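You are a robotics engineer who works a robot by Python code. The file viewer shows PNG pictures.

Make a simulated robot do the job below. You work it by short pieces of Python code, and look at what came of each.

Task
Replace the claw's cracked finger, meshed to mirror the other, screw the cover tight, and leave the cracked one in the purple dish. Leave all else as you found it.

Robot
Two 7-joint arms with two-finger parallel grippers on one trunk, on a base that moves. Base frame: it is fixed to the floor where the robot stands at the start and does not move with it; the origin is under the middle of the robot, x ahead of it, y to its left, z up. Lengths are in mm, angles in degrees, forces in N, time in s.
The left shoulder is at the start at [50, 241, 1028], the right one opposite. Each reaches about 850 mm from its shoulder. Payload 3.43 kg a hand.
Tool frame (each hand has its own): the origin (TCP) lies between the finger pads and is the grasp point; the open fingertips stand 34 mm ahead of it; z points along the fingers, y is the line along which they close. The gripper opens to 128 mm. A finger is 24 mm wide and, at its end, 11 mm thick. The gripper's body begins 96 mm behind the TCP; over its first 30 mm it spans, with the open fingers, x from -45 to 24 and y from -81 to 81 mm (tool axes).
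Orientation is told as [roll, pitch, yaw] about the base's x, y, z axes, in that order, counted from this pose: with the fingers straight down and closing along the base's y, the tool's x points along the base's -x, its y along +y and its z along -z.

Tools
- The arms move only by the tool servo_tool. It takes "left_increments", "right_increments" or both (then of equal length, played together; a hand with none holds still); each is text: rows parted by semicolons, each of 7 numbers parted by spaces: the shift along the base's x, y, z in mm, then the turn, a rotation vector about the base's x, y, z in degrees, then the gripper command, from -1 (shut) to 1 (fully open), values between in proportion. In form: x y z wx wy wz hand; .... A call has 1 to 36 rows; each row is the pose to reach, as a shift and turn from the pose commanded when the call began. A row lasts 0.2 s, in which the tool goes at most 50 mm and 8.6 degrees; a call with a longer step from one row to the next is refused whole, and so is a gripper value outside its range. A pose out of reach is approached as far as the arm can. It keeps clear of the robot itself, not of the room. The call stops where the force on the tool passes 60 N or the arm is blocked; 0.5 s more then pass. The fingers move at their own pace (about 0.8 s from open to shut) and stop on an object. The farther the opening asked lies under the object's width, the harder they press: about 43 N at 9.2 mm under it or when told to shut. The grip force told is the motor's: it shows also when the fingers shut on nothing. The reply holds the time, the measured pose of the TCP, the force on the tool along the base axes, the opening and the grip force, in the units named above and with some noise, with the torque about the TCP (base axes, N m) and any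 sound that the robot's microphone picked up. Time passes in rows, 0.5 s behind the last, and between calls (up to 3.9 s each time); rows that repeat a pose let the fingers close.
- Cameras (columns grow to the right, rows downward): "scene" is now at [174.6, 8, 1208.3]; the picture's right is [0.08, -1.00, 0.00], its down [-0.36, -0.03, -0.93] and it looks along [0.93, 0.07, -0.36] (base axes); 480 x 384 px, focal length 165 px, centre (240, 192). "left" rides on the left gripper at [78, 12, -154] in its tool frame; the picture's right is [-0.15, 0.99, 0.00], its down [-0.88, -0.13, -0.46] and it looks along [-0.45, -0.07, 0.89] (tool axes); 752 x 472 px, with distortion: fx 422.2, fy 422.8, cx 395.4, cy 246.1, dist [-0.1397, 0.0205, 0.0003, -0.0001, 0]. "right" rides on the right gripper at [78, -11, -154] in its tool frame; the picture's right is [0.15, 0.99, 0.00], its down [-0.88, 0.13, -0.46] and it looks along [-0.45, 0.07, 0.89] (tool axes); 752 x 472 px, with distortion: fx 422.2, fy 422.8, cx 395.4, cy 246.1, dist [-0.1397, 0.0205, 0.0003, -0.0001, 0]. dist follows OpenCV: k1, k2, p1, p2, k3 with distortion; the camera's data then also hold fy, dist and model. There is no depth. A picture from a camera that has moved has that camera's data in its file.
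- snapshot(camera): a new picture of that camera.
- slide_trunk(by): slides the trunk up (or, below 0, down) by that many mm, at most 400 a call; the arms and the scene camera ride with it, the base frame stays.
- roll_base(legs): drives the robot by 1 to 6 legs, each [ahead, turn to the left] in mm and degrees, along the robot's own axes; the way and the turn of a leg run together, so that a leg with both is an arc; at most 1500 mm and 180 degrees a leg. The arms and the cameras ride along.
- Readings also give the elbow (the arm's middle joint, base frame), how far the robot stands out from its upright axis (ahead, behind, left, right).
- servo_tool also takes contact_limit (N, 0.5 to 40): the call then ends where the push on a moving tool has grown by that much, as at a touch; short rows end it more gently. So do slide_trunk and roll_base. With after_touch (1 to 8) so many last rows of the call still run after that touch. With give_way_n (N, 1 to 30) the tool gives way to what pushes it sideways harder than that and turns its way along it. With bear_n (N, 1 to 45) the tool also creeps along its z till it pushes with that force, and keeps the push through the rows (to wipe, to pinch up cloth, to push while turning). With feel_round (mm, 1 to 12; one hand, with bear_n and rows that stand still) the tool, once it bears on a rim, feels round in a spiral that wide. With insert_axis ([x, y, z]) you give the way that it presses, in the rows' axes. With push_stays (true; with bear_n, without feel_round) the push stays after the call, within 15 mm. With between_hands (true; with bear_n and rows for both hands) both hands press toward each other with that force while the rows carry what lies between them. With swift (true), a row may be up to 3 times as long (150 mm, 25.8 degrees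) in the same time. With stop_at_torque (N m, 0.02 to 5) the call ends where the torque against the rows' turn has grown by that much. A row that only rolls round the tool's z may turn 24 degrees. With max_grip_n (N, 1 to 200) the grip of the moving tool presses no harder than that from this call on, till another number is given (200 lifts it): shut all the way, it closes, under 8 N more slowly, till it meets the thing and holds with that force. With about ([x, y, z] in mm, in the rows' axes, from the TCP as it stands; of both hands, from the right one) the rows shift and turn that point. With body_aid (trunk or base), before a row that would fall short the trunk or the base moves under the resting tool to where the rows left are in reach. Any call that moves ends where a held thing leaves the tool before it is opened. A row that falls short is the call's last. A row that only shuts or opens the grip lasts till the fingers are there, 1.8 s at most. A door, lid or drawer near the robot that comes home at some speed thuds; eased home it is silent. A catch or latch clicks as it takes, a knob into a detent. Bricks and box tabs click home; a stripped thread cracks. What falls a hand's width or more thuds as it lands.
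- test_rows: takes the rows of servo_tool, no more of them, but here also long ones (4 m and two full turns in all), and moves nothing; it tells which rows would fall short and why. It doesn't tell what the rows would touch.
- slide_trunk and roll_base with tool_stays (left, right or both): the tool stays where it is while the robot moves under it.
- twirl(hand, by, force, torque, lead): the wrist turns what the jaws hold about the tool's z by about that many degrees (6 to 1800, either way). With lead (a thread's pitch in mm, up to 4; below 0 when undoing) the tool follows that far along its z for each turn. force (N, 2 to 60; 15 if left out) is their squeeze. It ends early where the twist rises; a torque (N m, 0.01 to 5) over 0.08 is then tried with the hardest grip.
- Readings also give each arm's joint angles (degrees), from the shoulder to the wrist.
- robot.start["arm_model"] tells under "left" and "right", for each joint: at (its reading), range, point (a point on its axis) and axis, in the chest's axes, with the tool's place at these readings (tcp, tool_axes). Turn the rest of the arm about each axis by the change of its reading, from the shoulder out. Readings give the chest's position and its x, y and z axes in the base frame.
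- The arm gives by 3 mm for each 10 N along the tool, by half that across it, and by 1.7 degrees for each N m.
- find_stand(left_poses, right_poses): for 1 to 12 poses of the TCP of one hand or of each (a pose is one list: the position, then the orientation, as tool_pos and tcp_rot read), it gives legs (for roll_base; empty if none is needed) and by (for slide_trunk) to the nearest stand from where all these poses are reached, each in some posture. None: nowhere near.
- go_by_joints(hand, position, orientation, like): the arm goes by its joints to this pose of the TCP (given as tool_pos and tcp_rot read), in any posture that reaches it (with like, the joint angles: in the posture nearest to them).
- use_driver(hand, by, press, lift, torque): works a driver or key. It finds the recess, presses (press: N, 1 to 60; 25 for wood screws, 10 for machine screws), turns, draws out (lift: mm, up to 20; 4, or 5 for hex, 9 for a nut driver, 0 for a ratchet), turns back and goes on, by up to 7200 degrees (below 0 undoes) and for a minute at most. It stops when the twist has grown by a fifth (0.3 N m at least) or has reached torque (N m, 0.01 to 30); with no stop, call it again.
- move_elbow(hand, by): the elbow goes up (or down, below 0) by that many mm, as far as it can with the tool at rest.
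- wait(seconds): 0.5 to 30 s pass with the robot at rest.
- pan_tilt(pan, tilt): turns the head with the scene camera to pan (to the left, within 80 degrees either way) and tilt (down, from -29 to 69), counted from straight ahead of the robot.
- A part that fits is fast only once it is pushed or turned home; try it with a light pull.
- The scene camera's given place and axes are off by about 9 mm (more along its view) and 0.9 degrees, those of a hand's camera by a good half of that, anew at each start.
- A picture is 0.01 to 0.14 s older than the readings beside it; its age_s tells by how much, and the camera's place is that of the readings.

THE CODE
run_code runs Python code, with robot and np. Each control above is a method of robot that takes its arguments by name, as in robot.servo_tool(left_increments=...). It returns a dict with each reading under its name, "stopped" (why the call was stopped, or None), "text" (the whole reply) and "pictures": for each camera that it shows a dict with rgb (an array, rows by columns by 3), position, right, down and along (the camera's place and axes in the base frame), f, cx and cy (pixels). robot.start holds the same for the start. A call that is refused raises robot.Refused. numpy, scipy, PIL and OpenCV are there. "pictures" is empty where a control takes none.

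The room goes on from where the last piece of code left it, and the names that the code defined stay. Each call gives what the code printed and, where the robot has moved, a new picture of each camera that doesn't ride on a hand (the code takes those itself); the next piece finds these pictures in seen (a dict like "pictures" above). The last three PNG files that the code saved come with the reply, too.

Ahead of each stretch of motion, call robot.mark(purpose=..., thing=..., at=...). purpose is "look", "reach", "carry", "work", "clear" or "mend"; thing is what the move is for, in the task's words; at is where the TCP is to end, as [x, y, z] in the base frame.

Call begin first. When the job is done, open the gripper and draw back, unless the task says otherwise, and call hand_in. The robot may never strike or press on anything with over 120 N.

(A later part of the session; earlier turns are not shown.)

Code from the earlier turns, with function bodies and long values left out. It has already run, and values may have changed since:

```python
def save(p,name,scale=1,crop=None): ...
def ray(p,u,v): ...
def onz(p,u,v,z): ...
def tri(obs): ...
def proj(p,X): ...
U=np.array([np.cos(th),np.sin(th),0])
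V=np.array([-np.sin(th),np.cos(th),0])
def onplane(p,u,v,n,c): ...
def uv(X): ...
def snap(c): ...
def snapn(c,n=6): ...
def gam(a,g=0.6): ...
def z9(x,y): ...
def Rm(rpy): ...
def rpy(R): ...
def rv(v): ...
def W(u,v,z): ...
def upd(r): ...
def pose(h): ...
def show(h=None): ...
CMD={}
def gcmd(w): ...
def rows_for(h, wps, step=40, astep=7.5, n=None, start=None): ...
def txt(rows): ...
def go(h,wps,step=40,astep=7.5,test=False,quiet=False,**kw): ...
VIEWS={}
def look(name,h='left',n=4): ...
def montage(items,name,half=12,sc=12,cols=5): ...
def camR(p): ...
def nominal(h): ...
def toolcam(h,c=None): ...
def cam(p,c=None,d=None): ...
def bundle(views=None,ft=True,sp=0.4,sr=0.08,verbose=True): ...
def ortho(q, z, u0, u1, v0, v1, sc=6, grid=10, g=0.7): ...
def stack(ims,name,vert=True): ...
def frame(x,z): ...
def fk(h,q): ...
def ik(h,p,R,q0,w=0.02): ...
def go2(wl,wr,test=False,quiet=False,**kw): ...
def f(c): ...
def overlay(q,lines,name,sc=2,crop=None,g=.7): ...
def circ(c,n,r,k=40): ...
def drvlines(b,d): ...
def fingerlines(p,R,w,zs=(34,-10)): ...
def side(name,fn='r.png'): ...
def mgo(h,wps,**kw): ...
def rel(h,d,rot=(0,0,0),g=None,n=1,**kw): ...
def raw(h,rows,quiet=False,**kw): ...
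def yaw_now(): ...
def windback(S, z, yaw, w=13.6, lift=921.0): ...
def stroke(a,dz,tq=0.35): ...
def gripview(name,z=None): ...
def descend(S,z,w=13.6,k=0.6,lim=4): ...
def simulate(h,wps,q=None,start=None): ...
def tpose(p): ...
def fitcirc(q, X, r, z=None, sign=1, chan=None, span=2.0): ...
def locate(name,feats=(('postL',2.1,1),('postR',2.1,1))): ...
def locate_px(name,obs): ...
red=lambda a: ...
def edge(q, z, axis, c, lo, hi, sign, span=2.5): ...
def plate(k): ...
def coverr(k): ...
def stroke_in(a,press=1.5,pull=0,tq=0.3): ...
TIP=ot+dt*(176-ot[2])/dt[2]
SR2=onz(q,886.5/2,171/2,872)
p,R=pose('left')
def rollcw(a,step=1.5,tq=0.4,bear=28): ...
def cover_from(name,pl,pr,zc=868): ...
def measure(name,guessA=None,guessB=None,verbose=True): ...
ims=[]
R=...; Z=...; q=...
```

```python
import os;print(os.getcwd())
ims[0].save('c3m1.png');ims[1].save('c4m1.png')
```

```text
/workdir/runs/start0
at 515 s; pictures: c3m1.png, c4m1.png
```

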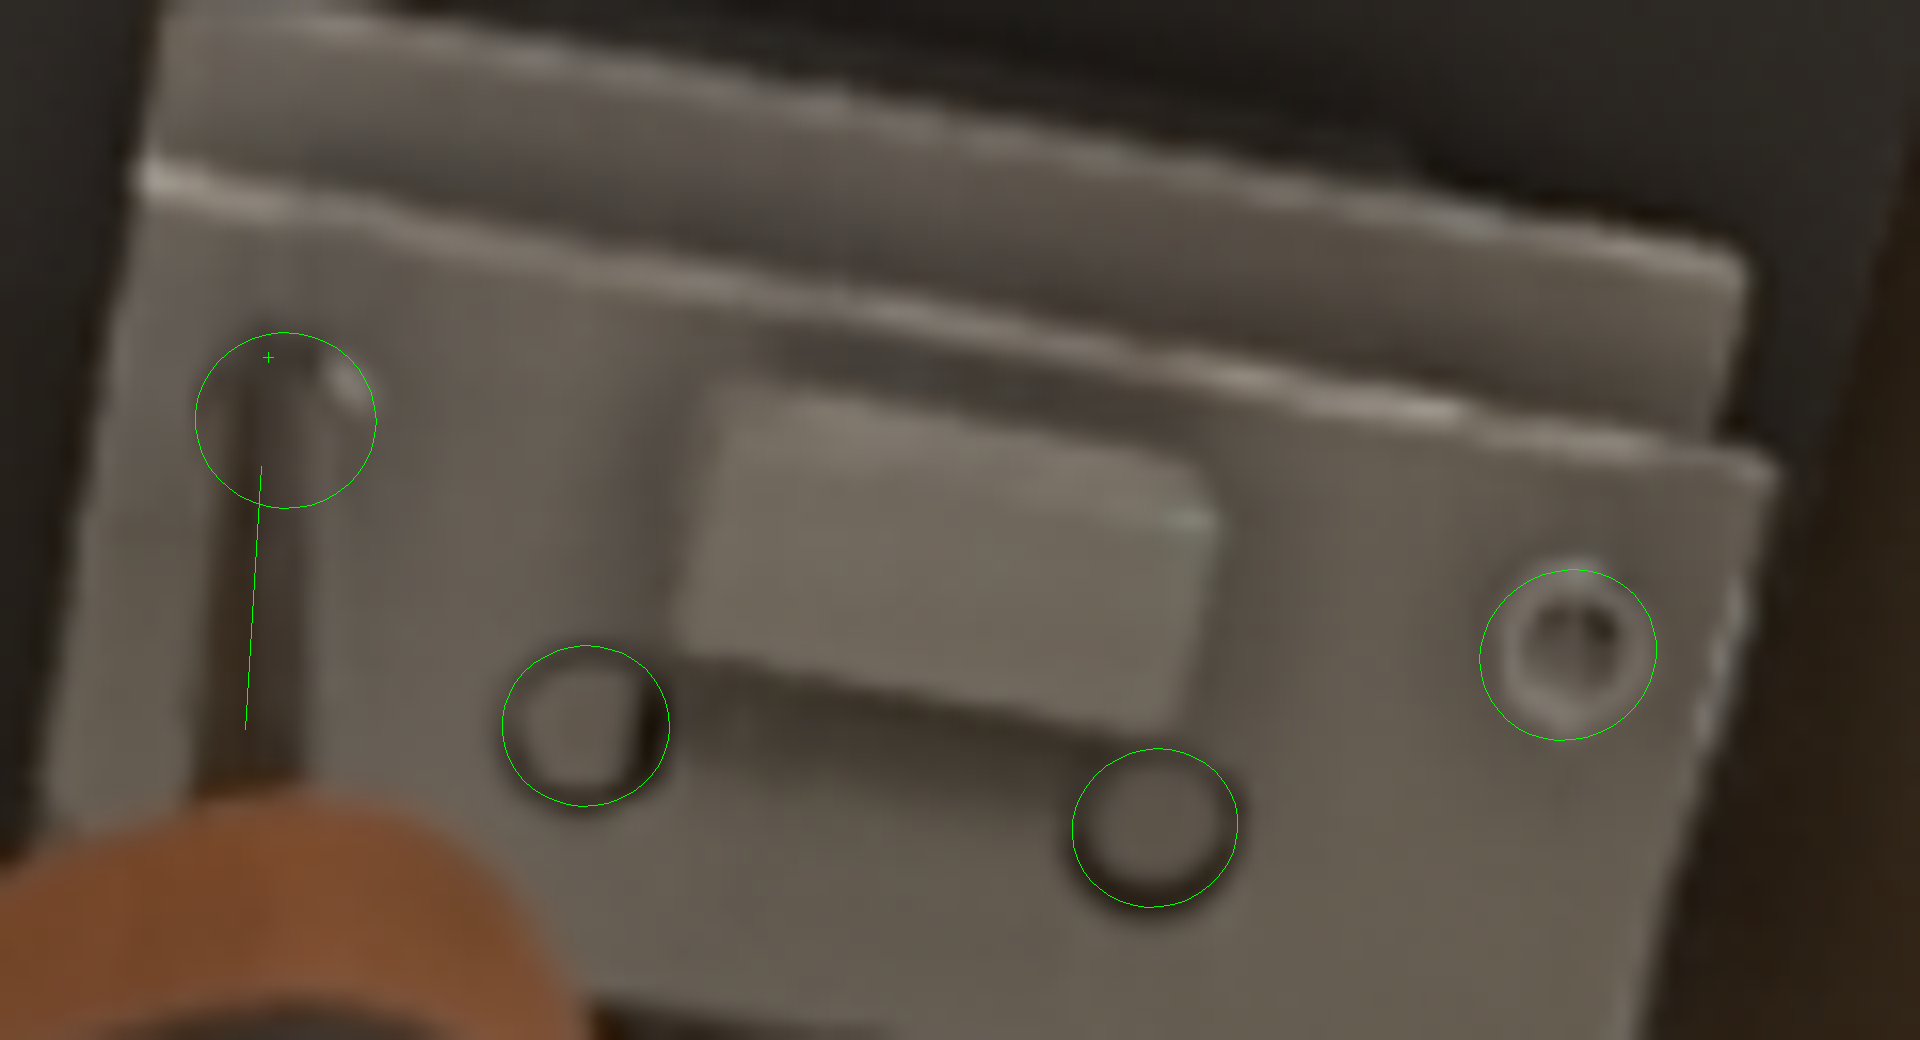

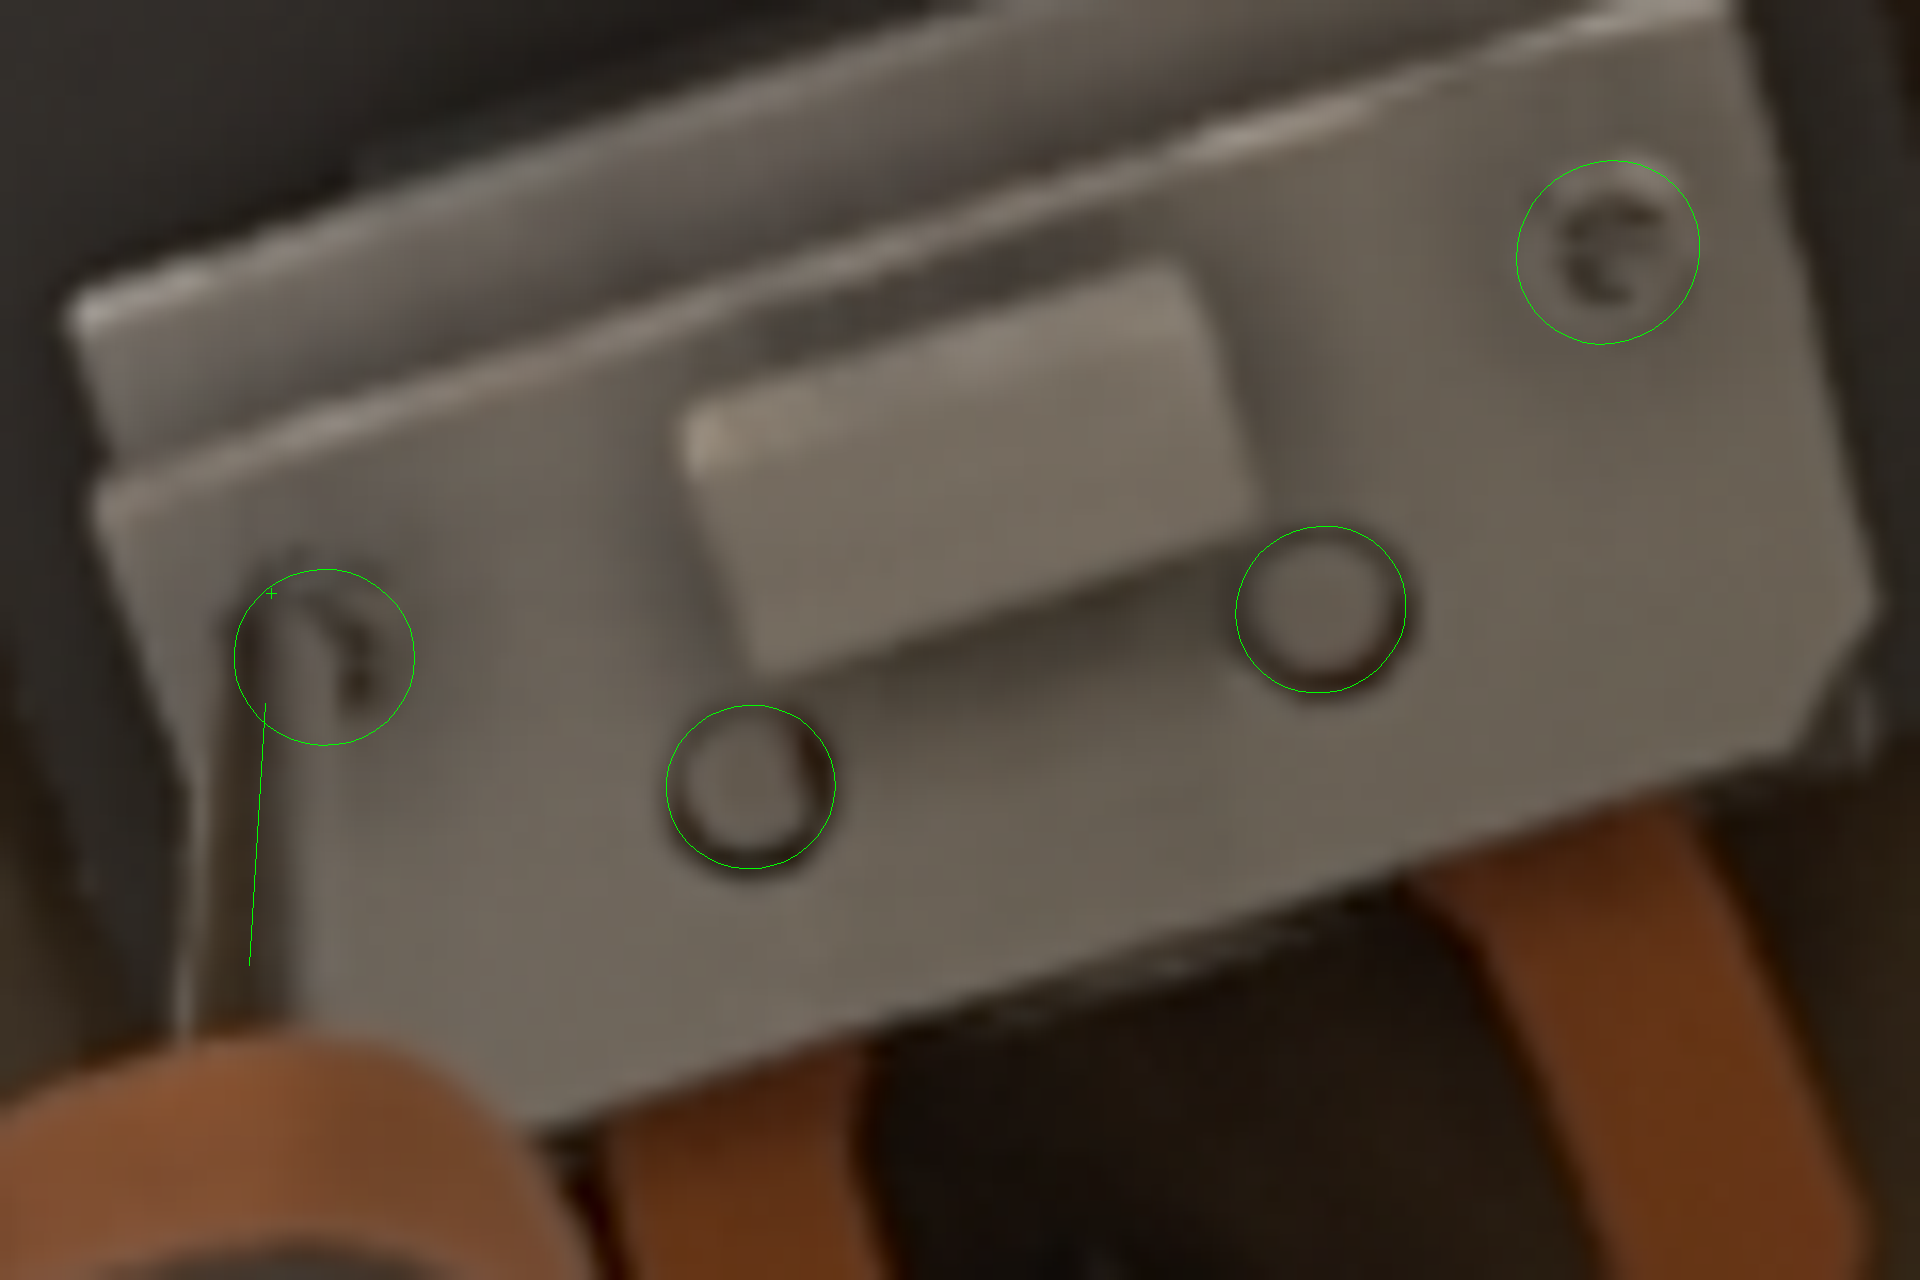

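```python
SL3=W(1157.3,240.6,871.8)
robot.mark(purpose='mend',thing='cover screw (far one): centre the driver tip',at=[float(x) for x in SL3+[0,0,182]])
rows=[[0,0,5,0,0,0,-1],[0,0,10,0,0,0,-1]]+[[0,0,12,0,0,20*i,-1] for i in range(1,6)]
raw('left',rows)
look('c5',n=8);side('c5s')
p,R=pose('left');print(uv(p+R@TIP-SL3))
q=cam('c5');Z=np.array([0,0,1.])
overlay(q,[circ(SL3,Z,4.5),[p+R@TIP]],'c5a.png',12,crop=(330,110,460,200))
```

```text
Traceback (most recent call last):
  File "code94", line 4, in <module>
    raw('left',rows)
    ~~~^^^^^^^^^^^^^
  File "code38", line 9, in raw
    r=upd(robot.servo_tool(**{h+'_increments':txt(rows)},**kw));GR[h]=rows[-1][6];CMD.pop(h,None)
          ~~~~~~~~~~~~~~~~^^^^^^^^^^^^^^^^^^^^^^^^^^^^^^^^^^^^
Refused: row 3 steps farther than a row can; nothing moved
at 515 s; pictures: scene
```

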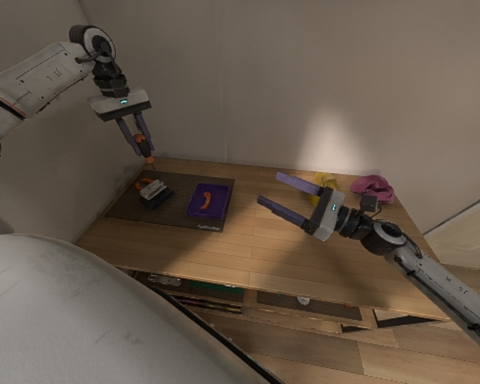

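```python
rows=[[0,0,6,0,0,0,-1],[0,0,12,0,0,0,-1]]+[[0,0,12,0,0,20*i,-1] for i in range(1,6)]
try: raw('left',rows)
except robot.Refused as e:
    print(e);raw('left',rows[:2]+[[0,0,12,0,0,100*i/12,-1] for i in range(1,13)])
look('c5',n=8);side('c5s')
p,R=pose('left');print(uv(p+R@TIP-SL3))
q=cam('c5');Z=np.array([0,0,1.])
overlay(q,[circ(SL3,Z,4.5),[p+R@TIP]],'c5a.png',12,crop=(330,110,460,200))
overlay('c5s',[],'c5b.png',15,crop=(280,150,340,210));
```

```text
left pos [1174.3, 98.7, 1049.1] uv [1154.35  237.05 1049.1 ] rot [0.4, 0.0, 148.6] F [0.0, 0.5, 6.0] T [0.0, 0.15, -0.04] w 32.2 g 42.6 
   J [78.4, 81.1, -59.5, 83.0, -93.8, 108.7, -1.4] elbow uv [ 885.97  333.25 1188.6 ]
stopped None clock 517.1 chest [553.5, -194.1, 1193.0]
  > left joints allow a turn about the tool's z of: [170.0, -170.0]
  > stops so far: 1
[-3.43 -4.02  1.3 ]
at 517 s; pictures: scene, c5a.png, c5b.png
```

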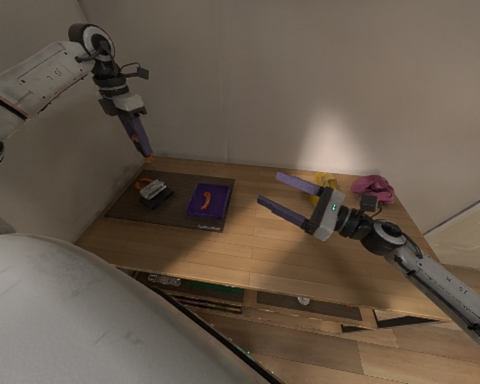

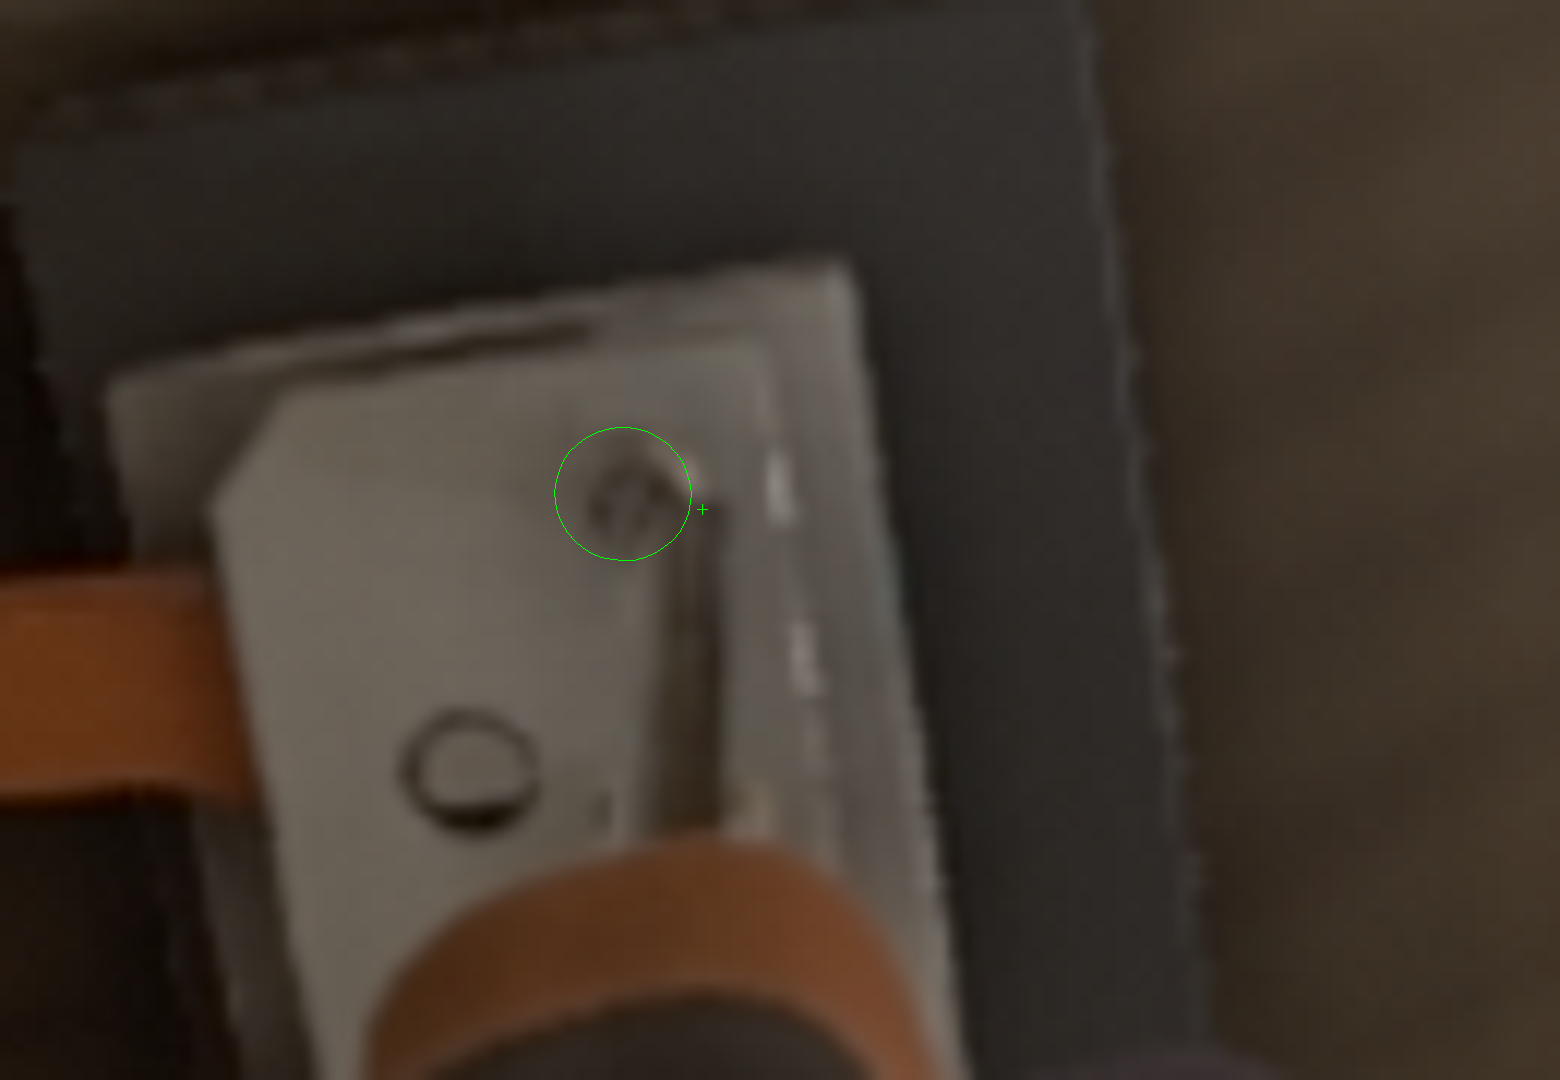

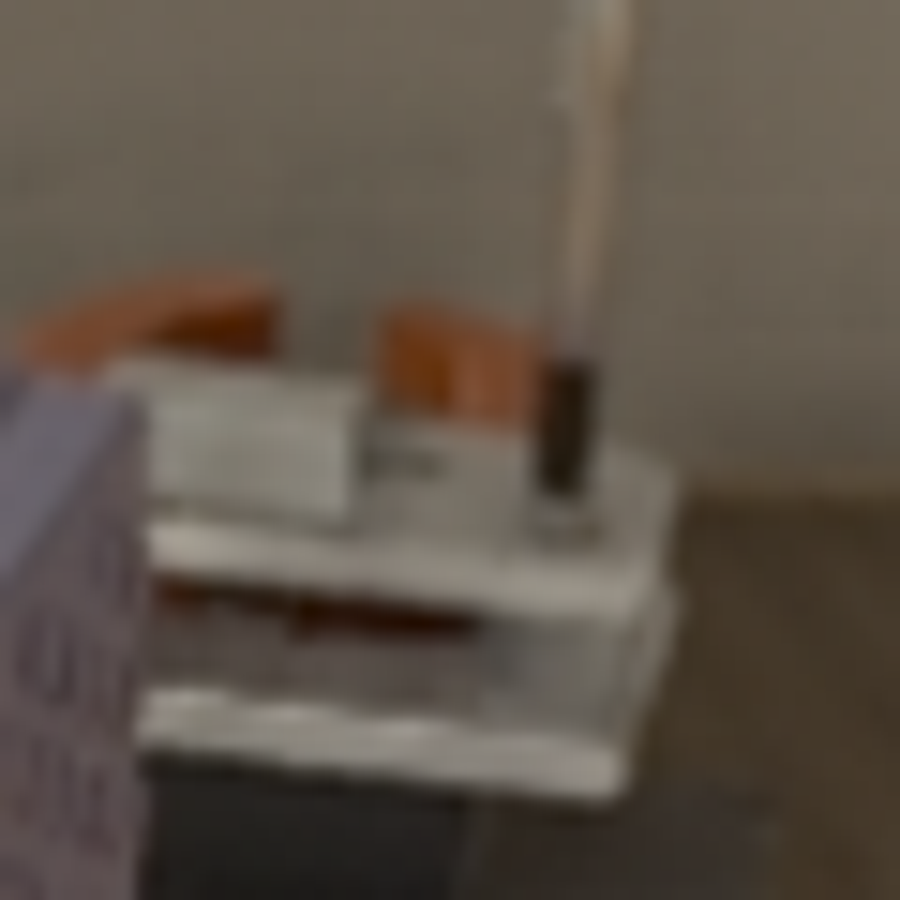

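```python
d=W(2.7,3.7,0)
raw('left',[[0,0,5,0,0,0,-1],[d[0],d[1],6,0,0,0,-1]])
look('c6',n=8);side('c6s')
p,R=pose('left');print(uv(p+R@TIP-SL3));tp,tR=tpose(VIEWS['c6']);tip=tp+tR@TIP;print(uv(tip-SL3))
q=cam('c6');foot=tip+tR[:,2]*(tip[2]-871.8)
a=overlay(q,[circ(SL3,Z,4.5),[tip],circ(foot,Z,2.3)],None,15,crop=(355,120,415,180))
stack([a,overlay('c6s',[],None,15,crop=(280,150,340,210))],'c6x.png',vert=False)
```

```text
left pos [1179.1, 104.1, 1051.4] uv [1158.48  242.98 1051.4 ] rot [0.4, 0.0, 148.5] F [0.5, 1.0, -0.7] T [0.01, 0.0, 0.0] w 32.2 g 43.2 
   J [78.9, 80.8, -59.2, 81.8, -94.4, 109.3, -2.7] elbow uv [ 889.23  334.64 1192.3 ]
stopped None clock 518.0 chest [555.6, -194.3, 1193.2]
  > left joints allow a turn about the tool's z of: [170.0, -170.0]
  > stops so far: 1
[0.7  1.91 3.6 ]
[1.61 1.49 2.99]
at 518 s; pictures: scene, c6x.png
```

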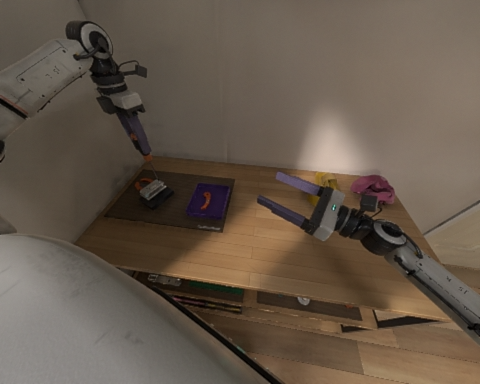

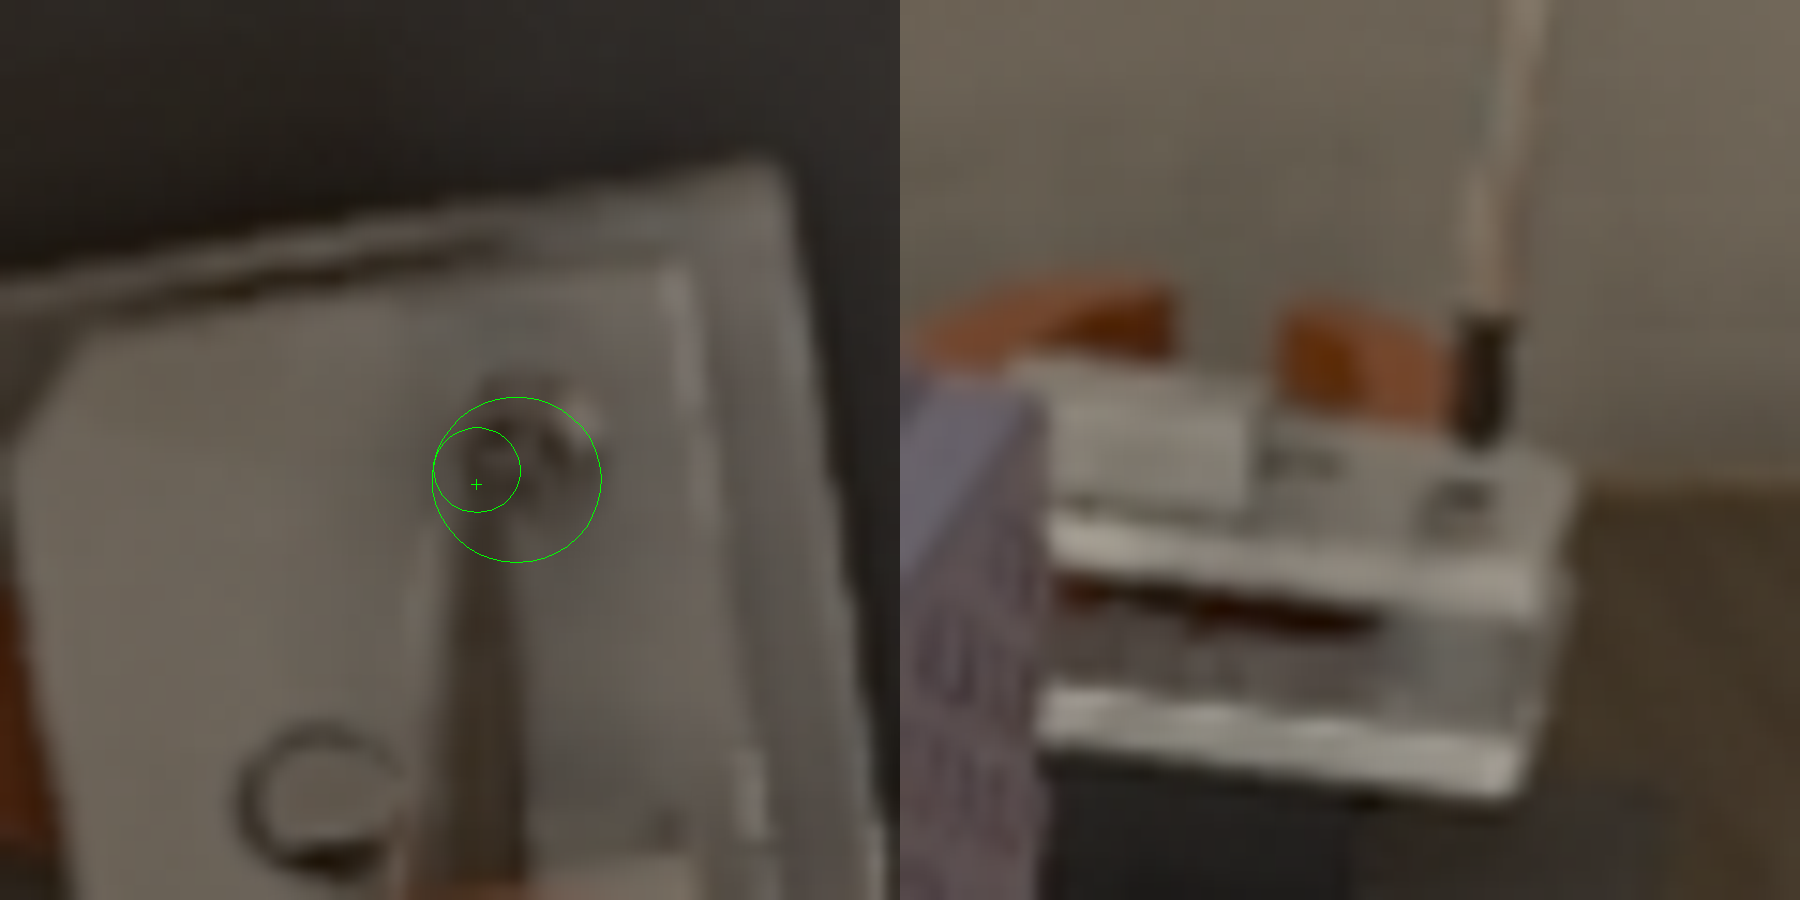

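```python
raw('left',[[-0.8,-1.2,1.0,0,0,0,-1]],quiet=True)
robot.mark(purpose='work',thing='cover screw (far one), tighten',at=[float(x) for x in SL3+[0,0,174]])
r=upd(robot.use_driver(hand='left',by=15,press=26,lift=5,torque=0.6));CMD.pop('left',None);show('left')
look('c7',n=8);side('c7s')
tp,tR=tpose(VIEWS['c7']);tip=tp+tR@TIP;print(uv(tip-SL3))
a=overlay('c7',[circ(SL3,Z,4.5),circ(SR2,Z,4.5),[tip]],None,5,crop=(300,60,480,240))
stack([a,overlay('c7s',[],None,15,crop=(280,150,340,210))],'c7x.png',vert=False)
```

```text
left pos [1178.0, 103.0, 1045.7] uv [1157.52  241.76 1045.7 ] rot [0.4, 0.1, 103.2] F [-1.9, -0.8, 2.3] T [-0.09, 0.15, -0.02] w 32.2 g 43.1 
   J [76.4, 80.9, -57.6, 82.2, -94.4, 108.7, -47.8] elbow uv [ 890.84  332.12 1189.8 ]
stopped the twist has grown clock 529.4 chest [554.9, -194.6, 1192.4]
  > stops so far: 1
  > turned: 0.0
  > stopped: the twist has grown
[ 0.4   1.   -2.24]
at 529 s; pictures: scene, c7x.png
```

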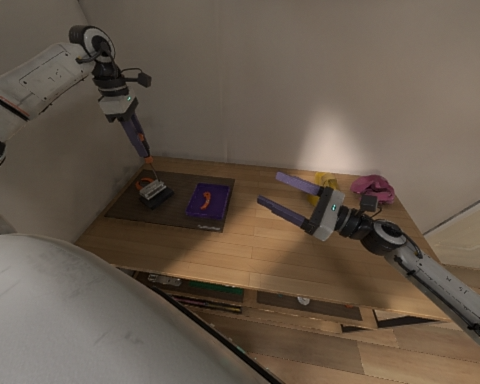

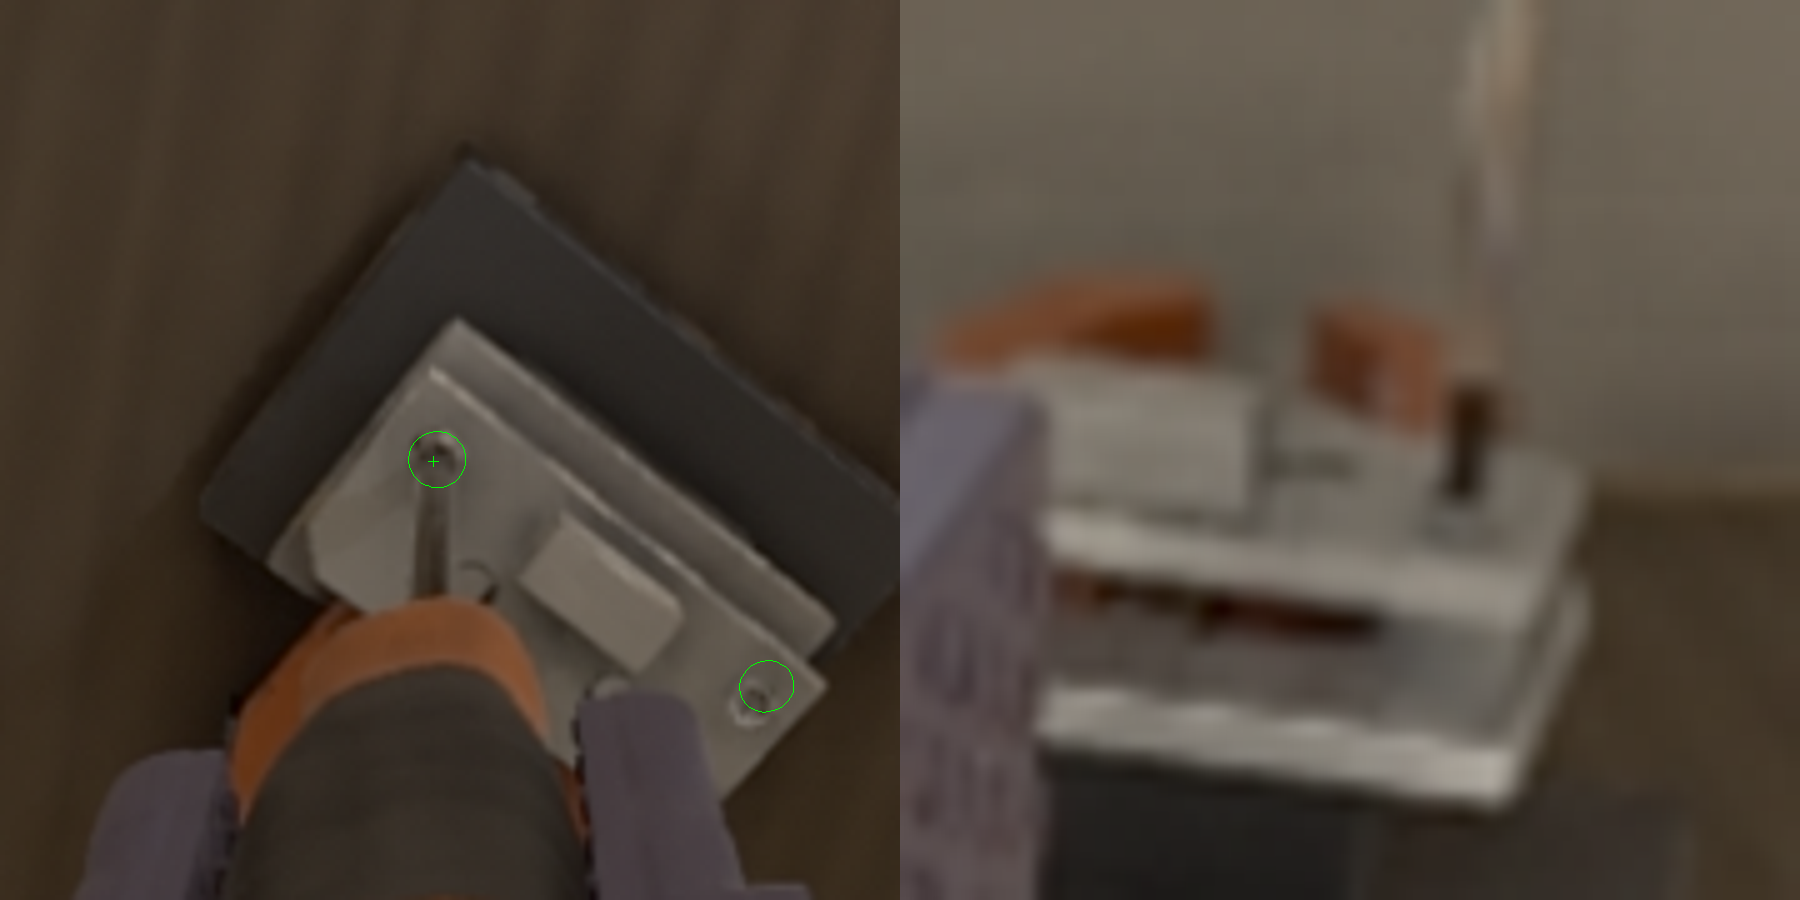

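```python
rows=[[0,0,0,0,0,0,-1]]*4+[[0,0,0,0,0,-1.0*i,-1] for i in range(1,11)]
r=raw('left',rows,bear_n=32,push_stays=True,stop_at_torque=0.5)
look('c8',n=8);side('c8s')
tp,tR=tpose(VIEWS['c8']);tip=tp+tR@TIP;print(uv(tip-SL3))
a=overlay('c8',[circ(SL3,Z,4.5),circ(SR2,Z,4.5),[tip]],None,5,crop=(300,60,480,240))
stack([a,overlay('c8s',[],None,15,crop=(280,150,340,210))],'c8x.png',vert=False)
```

```text
left pos [1178.8, 102.6, 1046.5] uv [1158.36  241.45 1046.5 ] rot [0.9, 0.4, 100.4] F [-1.1, 0.1, 3.0] T [-0.05, 0.22, 0.17] w 32.2 g 42.9 
   J [76.2, 80.4, -57.1, 81.3, -94.5, 109.2, -51.0] elbow uv [ 889.15  331.91 1184.8 ]
stopped stopped in row 10 (left hand): the torque grew by the amount asked; the commanded pose is now the measured one clock 531.8 chest [555.2, -194.6, 1192.1]
  > left joints allow a turn about the tool's z of: [120.0, -220.0]
  > stops so far: 1
  > stopped in row 10 (left hand): the torque grew by the amount asked; the commanded pose is now the measured one
[-0.56 -0.4  -2.07]
at 532 s; pictures: scene, c8x.png
```

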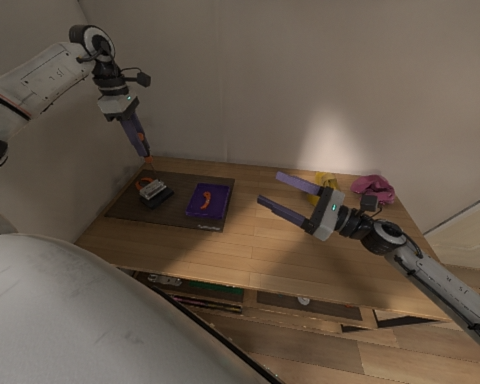

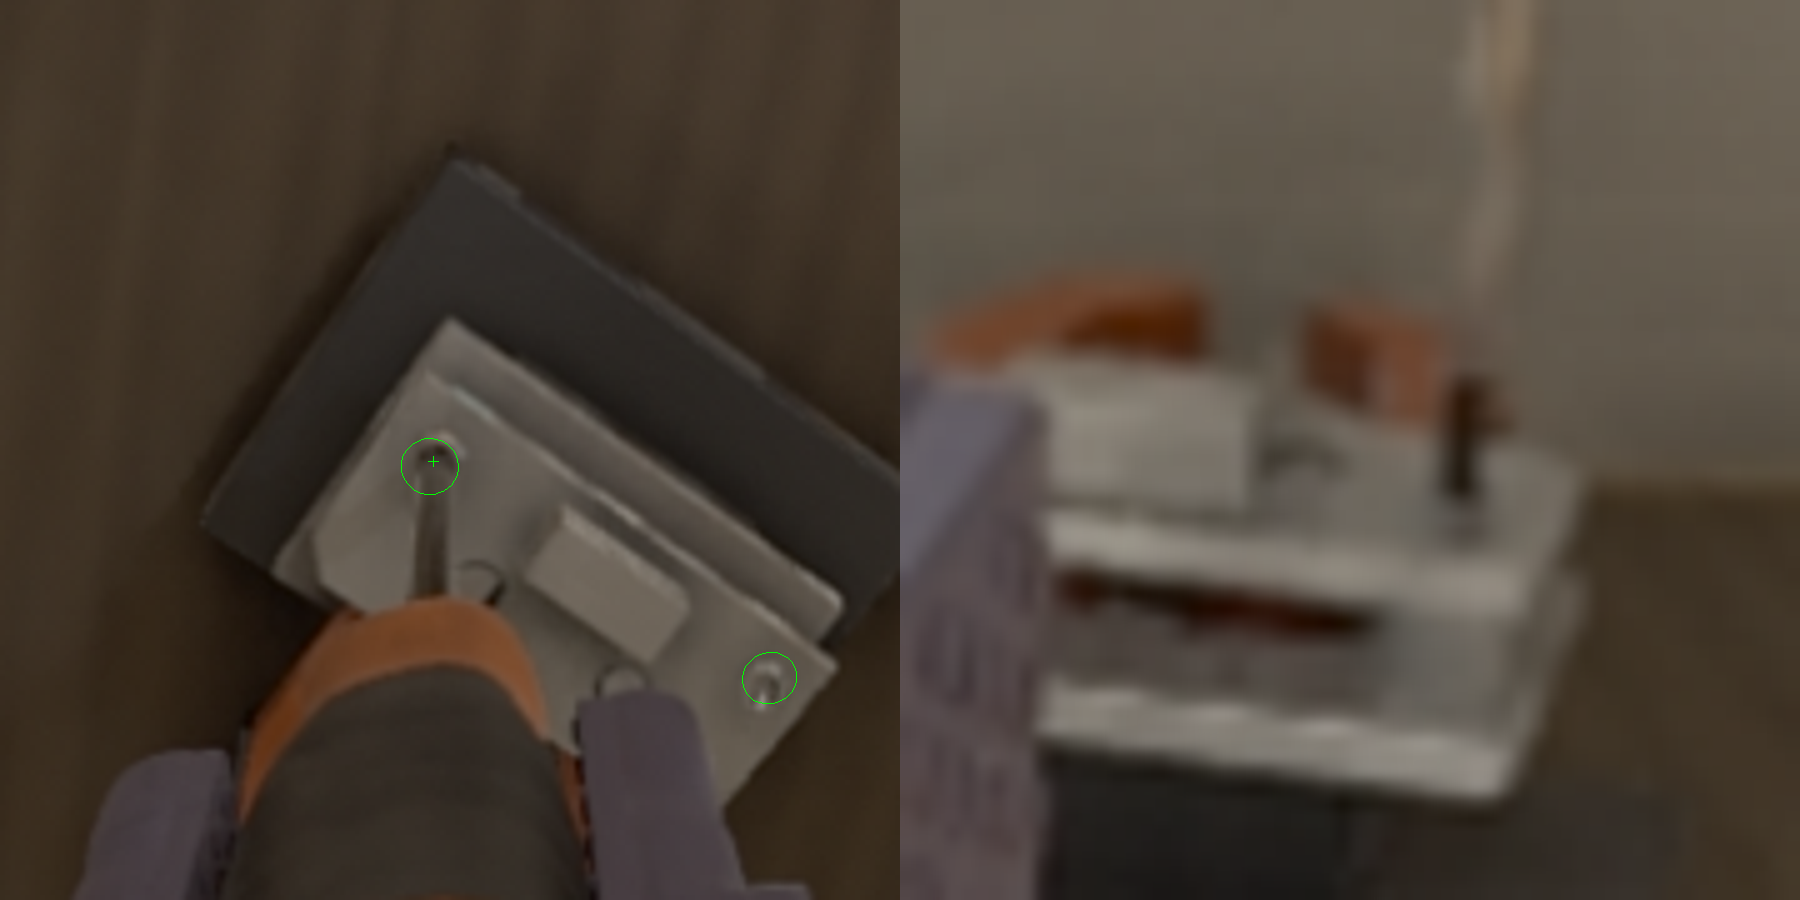

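```python
s1=onz(cam('c7'),300+753/5,60+700/5,872.1);s2=onz(cam('c8'),300+767/5,60+686/5,872.1);print(uv(s1),uv(s2))
SR3=(s1+s2)/2
p,R=pose('left');R2=Rm([0,0,150])
tgt=SR3+[0,0,6]-R2@TIP
robot.mark(purpose='carry',thing='screwdriver to the near cover screw',at=[float(x) for x in tgt])
R1=rv([0,0,1.0])@R
mid=tgt+[0,0,14]
mgo('left',[(p+[0,0,6],R1,-1,2),(p+[0,0,22],R1,-1,1),(mid,R2,-1,7),(tgt+[0,0,2],R2,-1,2)])
look('c9',n=8);side('c9s')
q,A,B,sl,sr,tip=measure('c9',W(1147.8,262,868),W(1121.5,275.5,868))
tp,tR=tpose(VIEWS['c9']);foot=tip+tR[:,2]*(tip[2]-872)
a=overlay(q,[circ(A,Z,4.3),circ(B,Z,4.3),circ(sl,Z,4.5),circ(sr,Z,4.5),[tip],circ(foot,Z,2.3)],None,8,crop=(330,55,442,167))
stack([a,overlay('c9s',[],None,15,crop=(260,150,320,210))],'c9x.png',vert=False)
```

```text
[1098.36  269.77  872.1 ] [1096.87  268.43  872.1 ]
left pos [1123.3, 138.5, 1052.8] uv [1099.    270.53 1052.8 ] rot [-0.2, -0.4, 149.8] F [-0.4, 0.3, -1.5] T [-0.02, 0.02, -0.02] w 32.2 g 43.3 
   J [72.6, 94.1, -56.6, 94.5, -87.7, 106.3, -0.1] elbow uv [ 827.82  367.4  1204.1 ]
stopped None clock 534.6 chest [553.4, -193.9, 1192.8]
  > left joints allow a turn about the tool's z of: [170.0, -170.0]
  > stops so far: 1
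c9 A [1147.25  260.9   868.  ] B [1120.3  274.7  868. ] d 30.28 ang -27.1 sl [1156.77  240.19  871.8 ] tip-sl [-58.4   31.78   4.66] tip-sr [0.35 1.7  4.66]
at 535 s; pictures: scene, c9x.png
```

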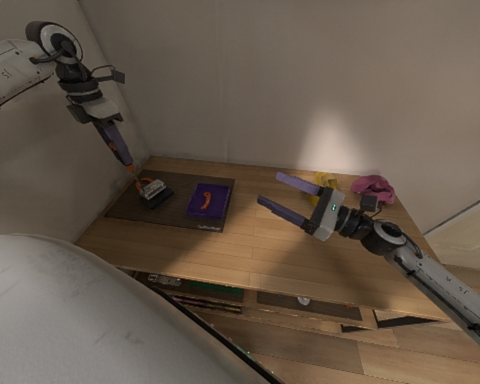

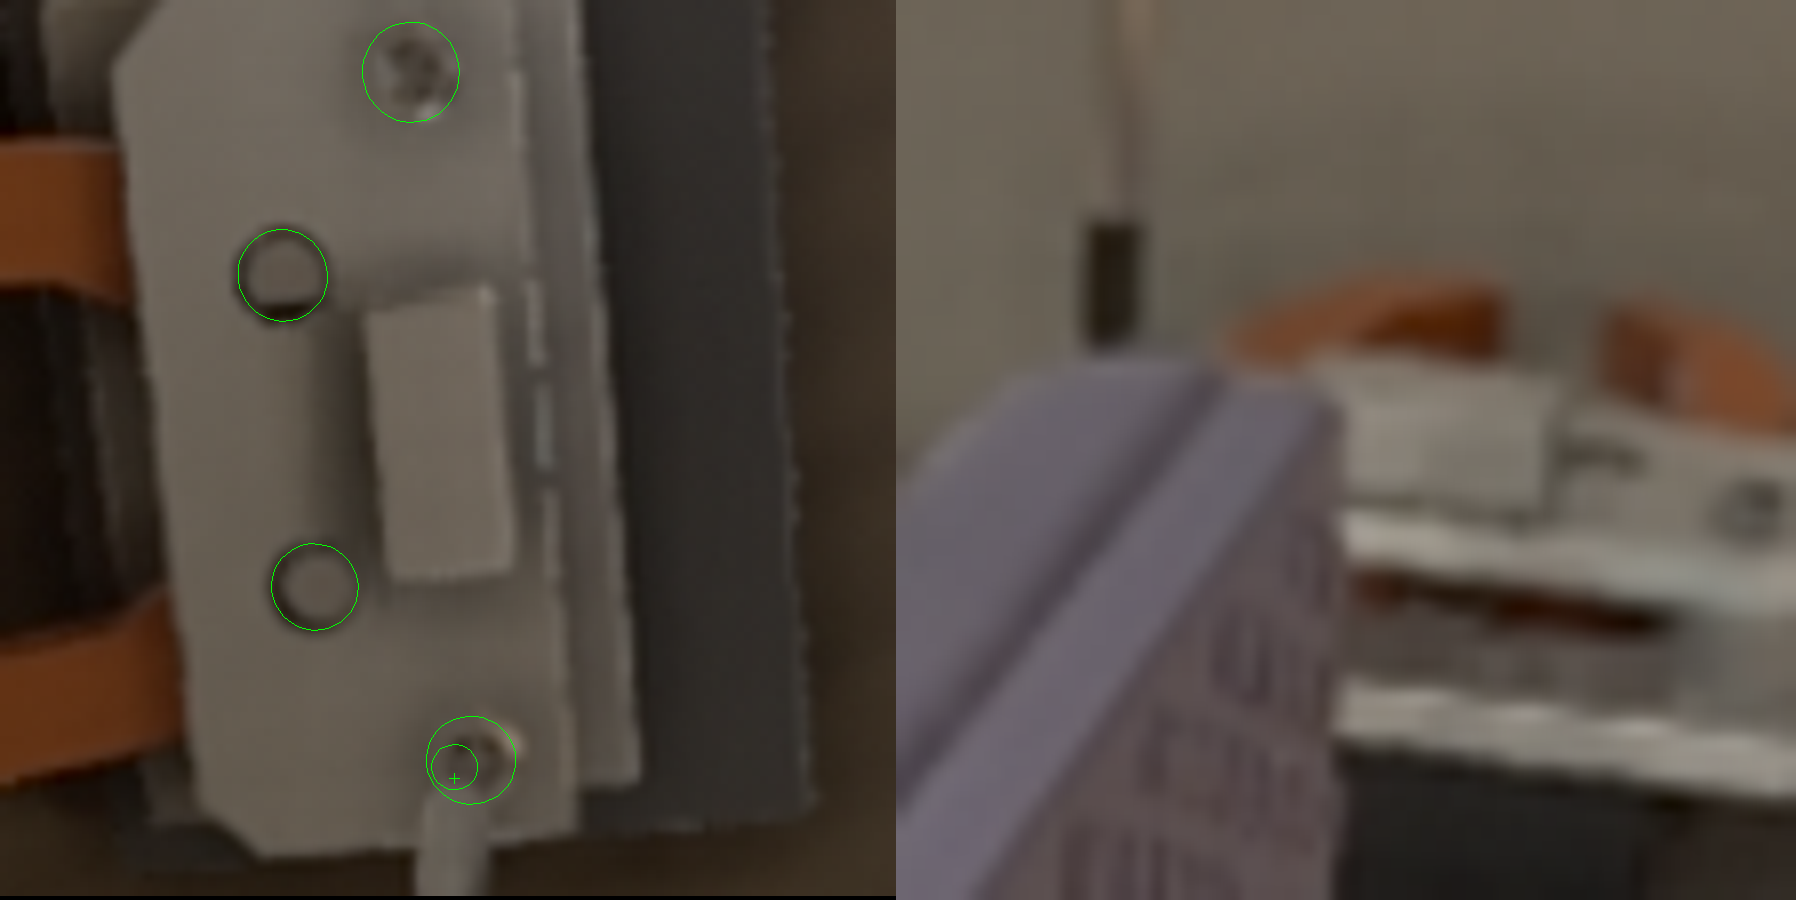

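```python
raw('left',[[-0.7,-1.4,0,0,0,0,-1]],quiet=True)
robot.mark(purpose='work',thing='cover screw (near one), tighten',at=[float(x) for x in SR3+[0,0,174]])
r=upd(robot.use_driver(hand='left',by=190,press=28,lift=5,torque=0.5));CMD.pop('left',None);show('left')
look('d1',n=8);side('d1s')
tp,tR=tpose(VIEWS['d1']);tip=tp+tR@TIP;print(uv(tip-SR3))
a=overlay('d1',[circ(sl,Z,4.5),circ(sr,Z,4.5),circ(A,Z,4.3),circ(B,Z,4.3),[tip]],None,4,crop=(275,40,500,265))
stack([a,overlay('d1s',[],None,12,crop=(260,140,335,215))],'d1x.png',vert=False)
```

```text
left pos [1121.2, 138.3, 1044.9] uv [1096.94  270.08 1044.9 ] rot [0.0, -0.4, 22.0] F [-0.1, -0.8, 2.5] T [-0.05, 0.03, 0.01] w 32.2 g 43.0 
   J [65.9, 95.5, -52.1, 95.7, -86.6, 103.5, -127.6] elbow uv [ 819.85  367.56 1208.6 ]
stopped the twist has grown clock 556.6 chest [554.7, -195.4, 1191.9]
  > stops so far: 1
  > turned: 102.0
  > stopped: the twist has grown
[ 0.66  1.55 -2.75]
at 557 s; pictures: scene, d1x.png
```

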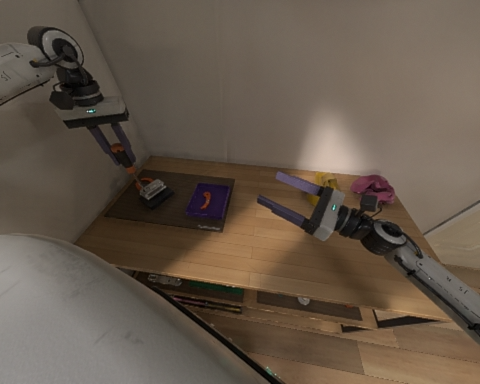

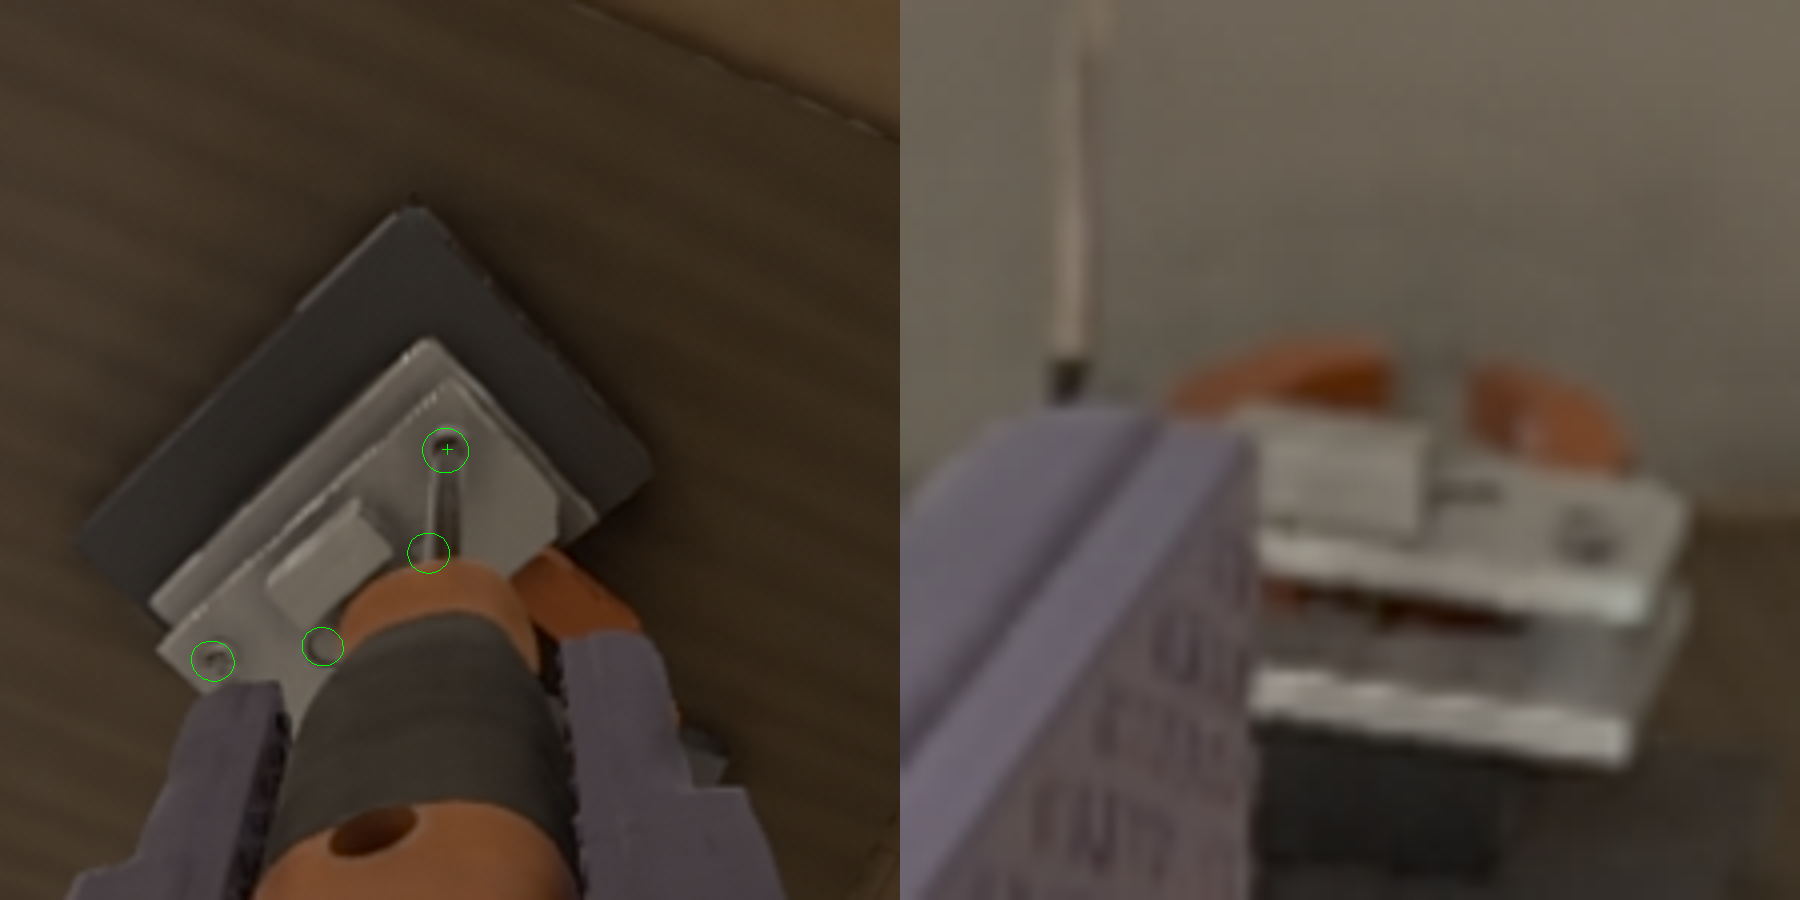

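```python
rows=[[0,0,0,0,0,0,-1]]*4+[[0,0,0,0,0,-1.0*i,-1] for i in range(1,25)]
r=raw('left',rows,bear_n=34,stop_at_torque=0.65)
look('d2',n=8);side('d2s')
tp,tR=tpose(VIEWS['d2']);tip=tp+tR@TIP;print(uv(tip-SR3))
a=overlay('d2',[circ(sl,Z,4.5),circ(sr,Z,4.5),circ(A,Z,4.3),circ(B,Z,4.3),[tip]],None,4,crop=(275,40,500,265))
stack([a,overlay('d2s',[],None,12,crop=(260,140,335,215))],'d2x.png',vert=False)
```

```text
left pos [1122.5, 138.8, 1045.3] uv [1098.17  270.73 1045.3 ] rot [-0.1, -0.1, 4.1] F [-1.0, -1.0, 2.7] T [-0.13, 0.15, 0.17] w 32.2 g 42.3 
   J [64.7, 95.5, -51.0, 95.1, -86.3, 103.4, -146.0] elbow uv [ 822.8   368.11 1212.  ]
stopped stopped in row 25 (left hand): the torque grew by the amount asked; the commanded pose is now the measured one clock 563.3 chest [554.7, -195.4, 1191.7]
  > left joints allow a turn about the tool's z of: [20.0, -310.0]
  > stops so far: 1
  > stopped in row 25 (left hand): the torque grew by the amount asked; the commanded pose is now the measured one
[ 1.36  0.47 -2.5 ]
at 563 s; pictures: scene, d2x.png
```

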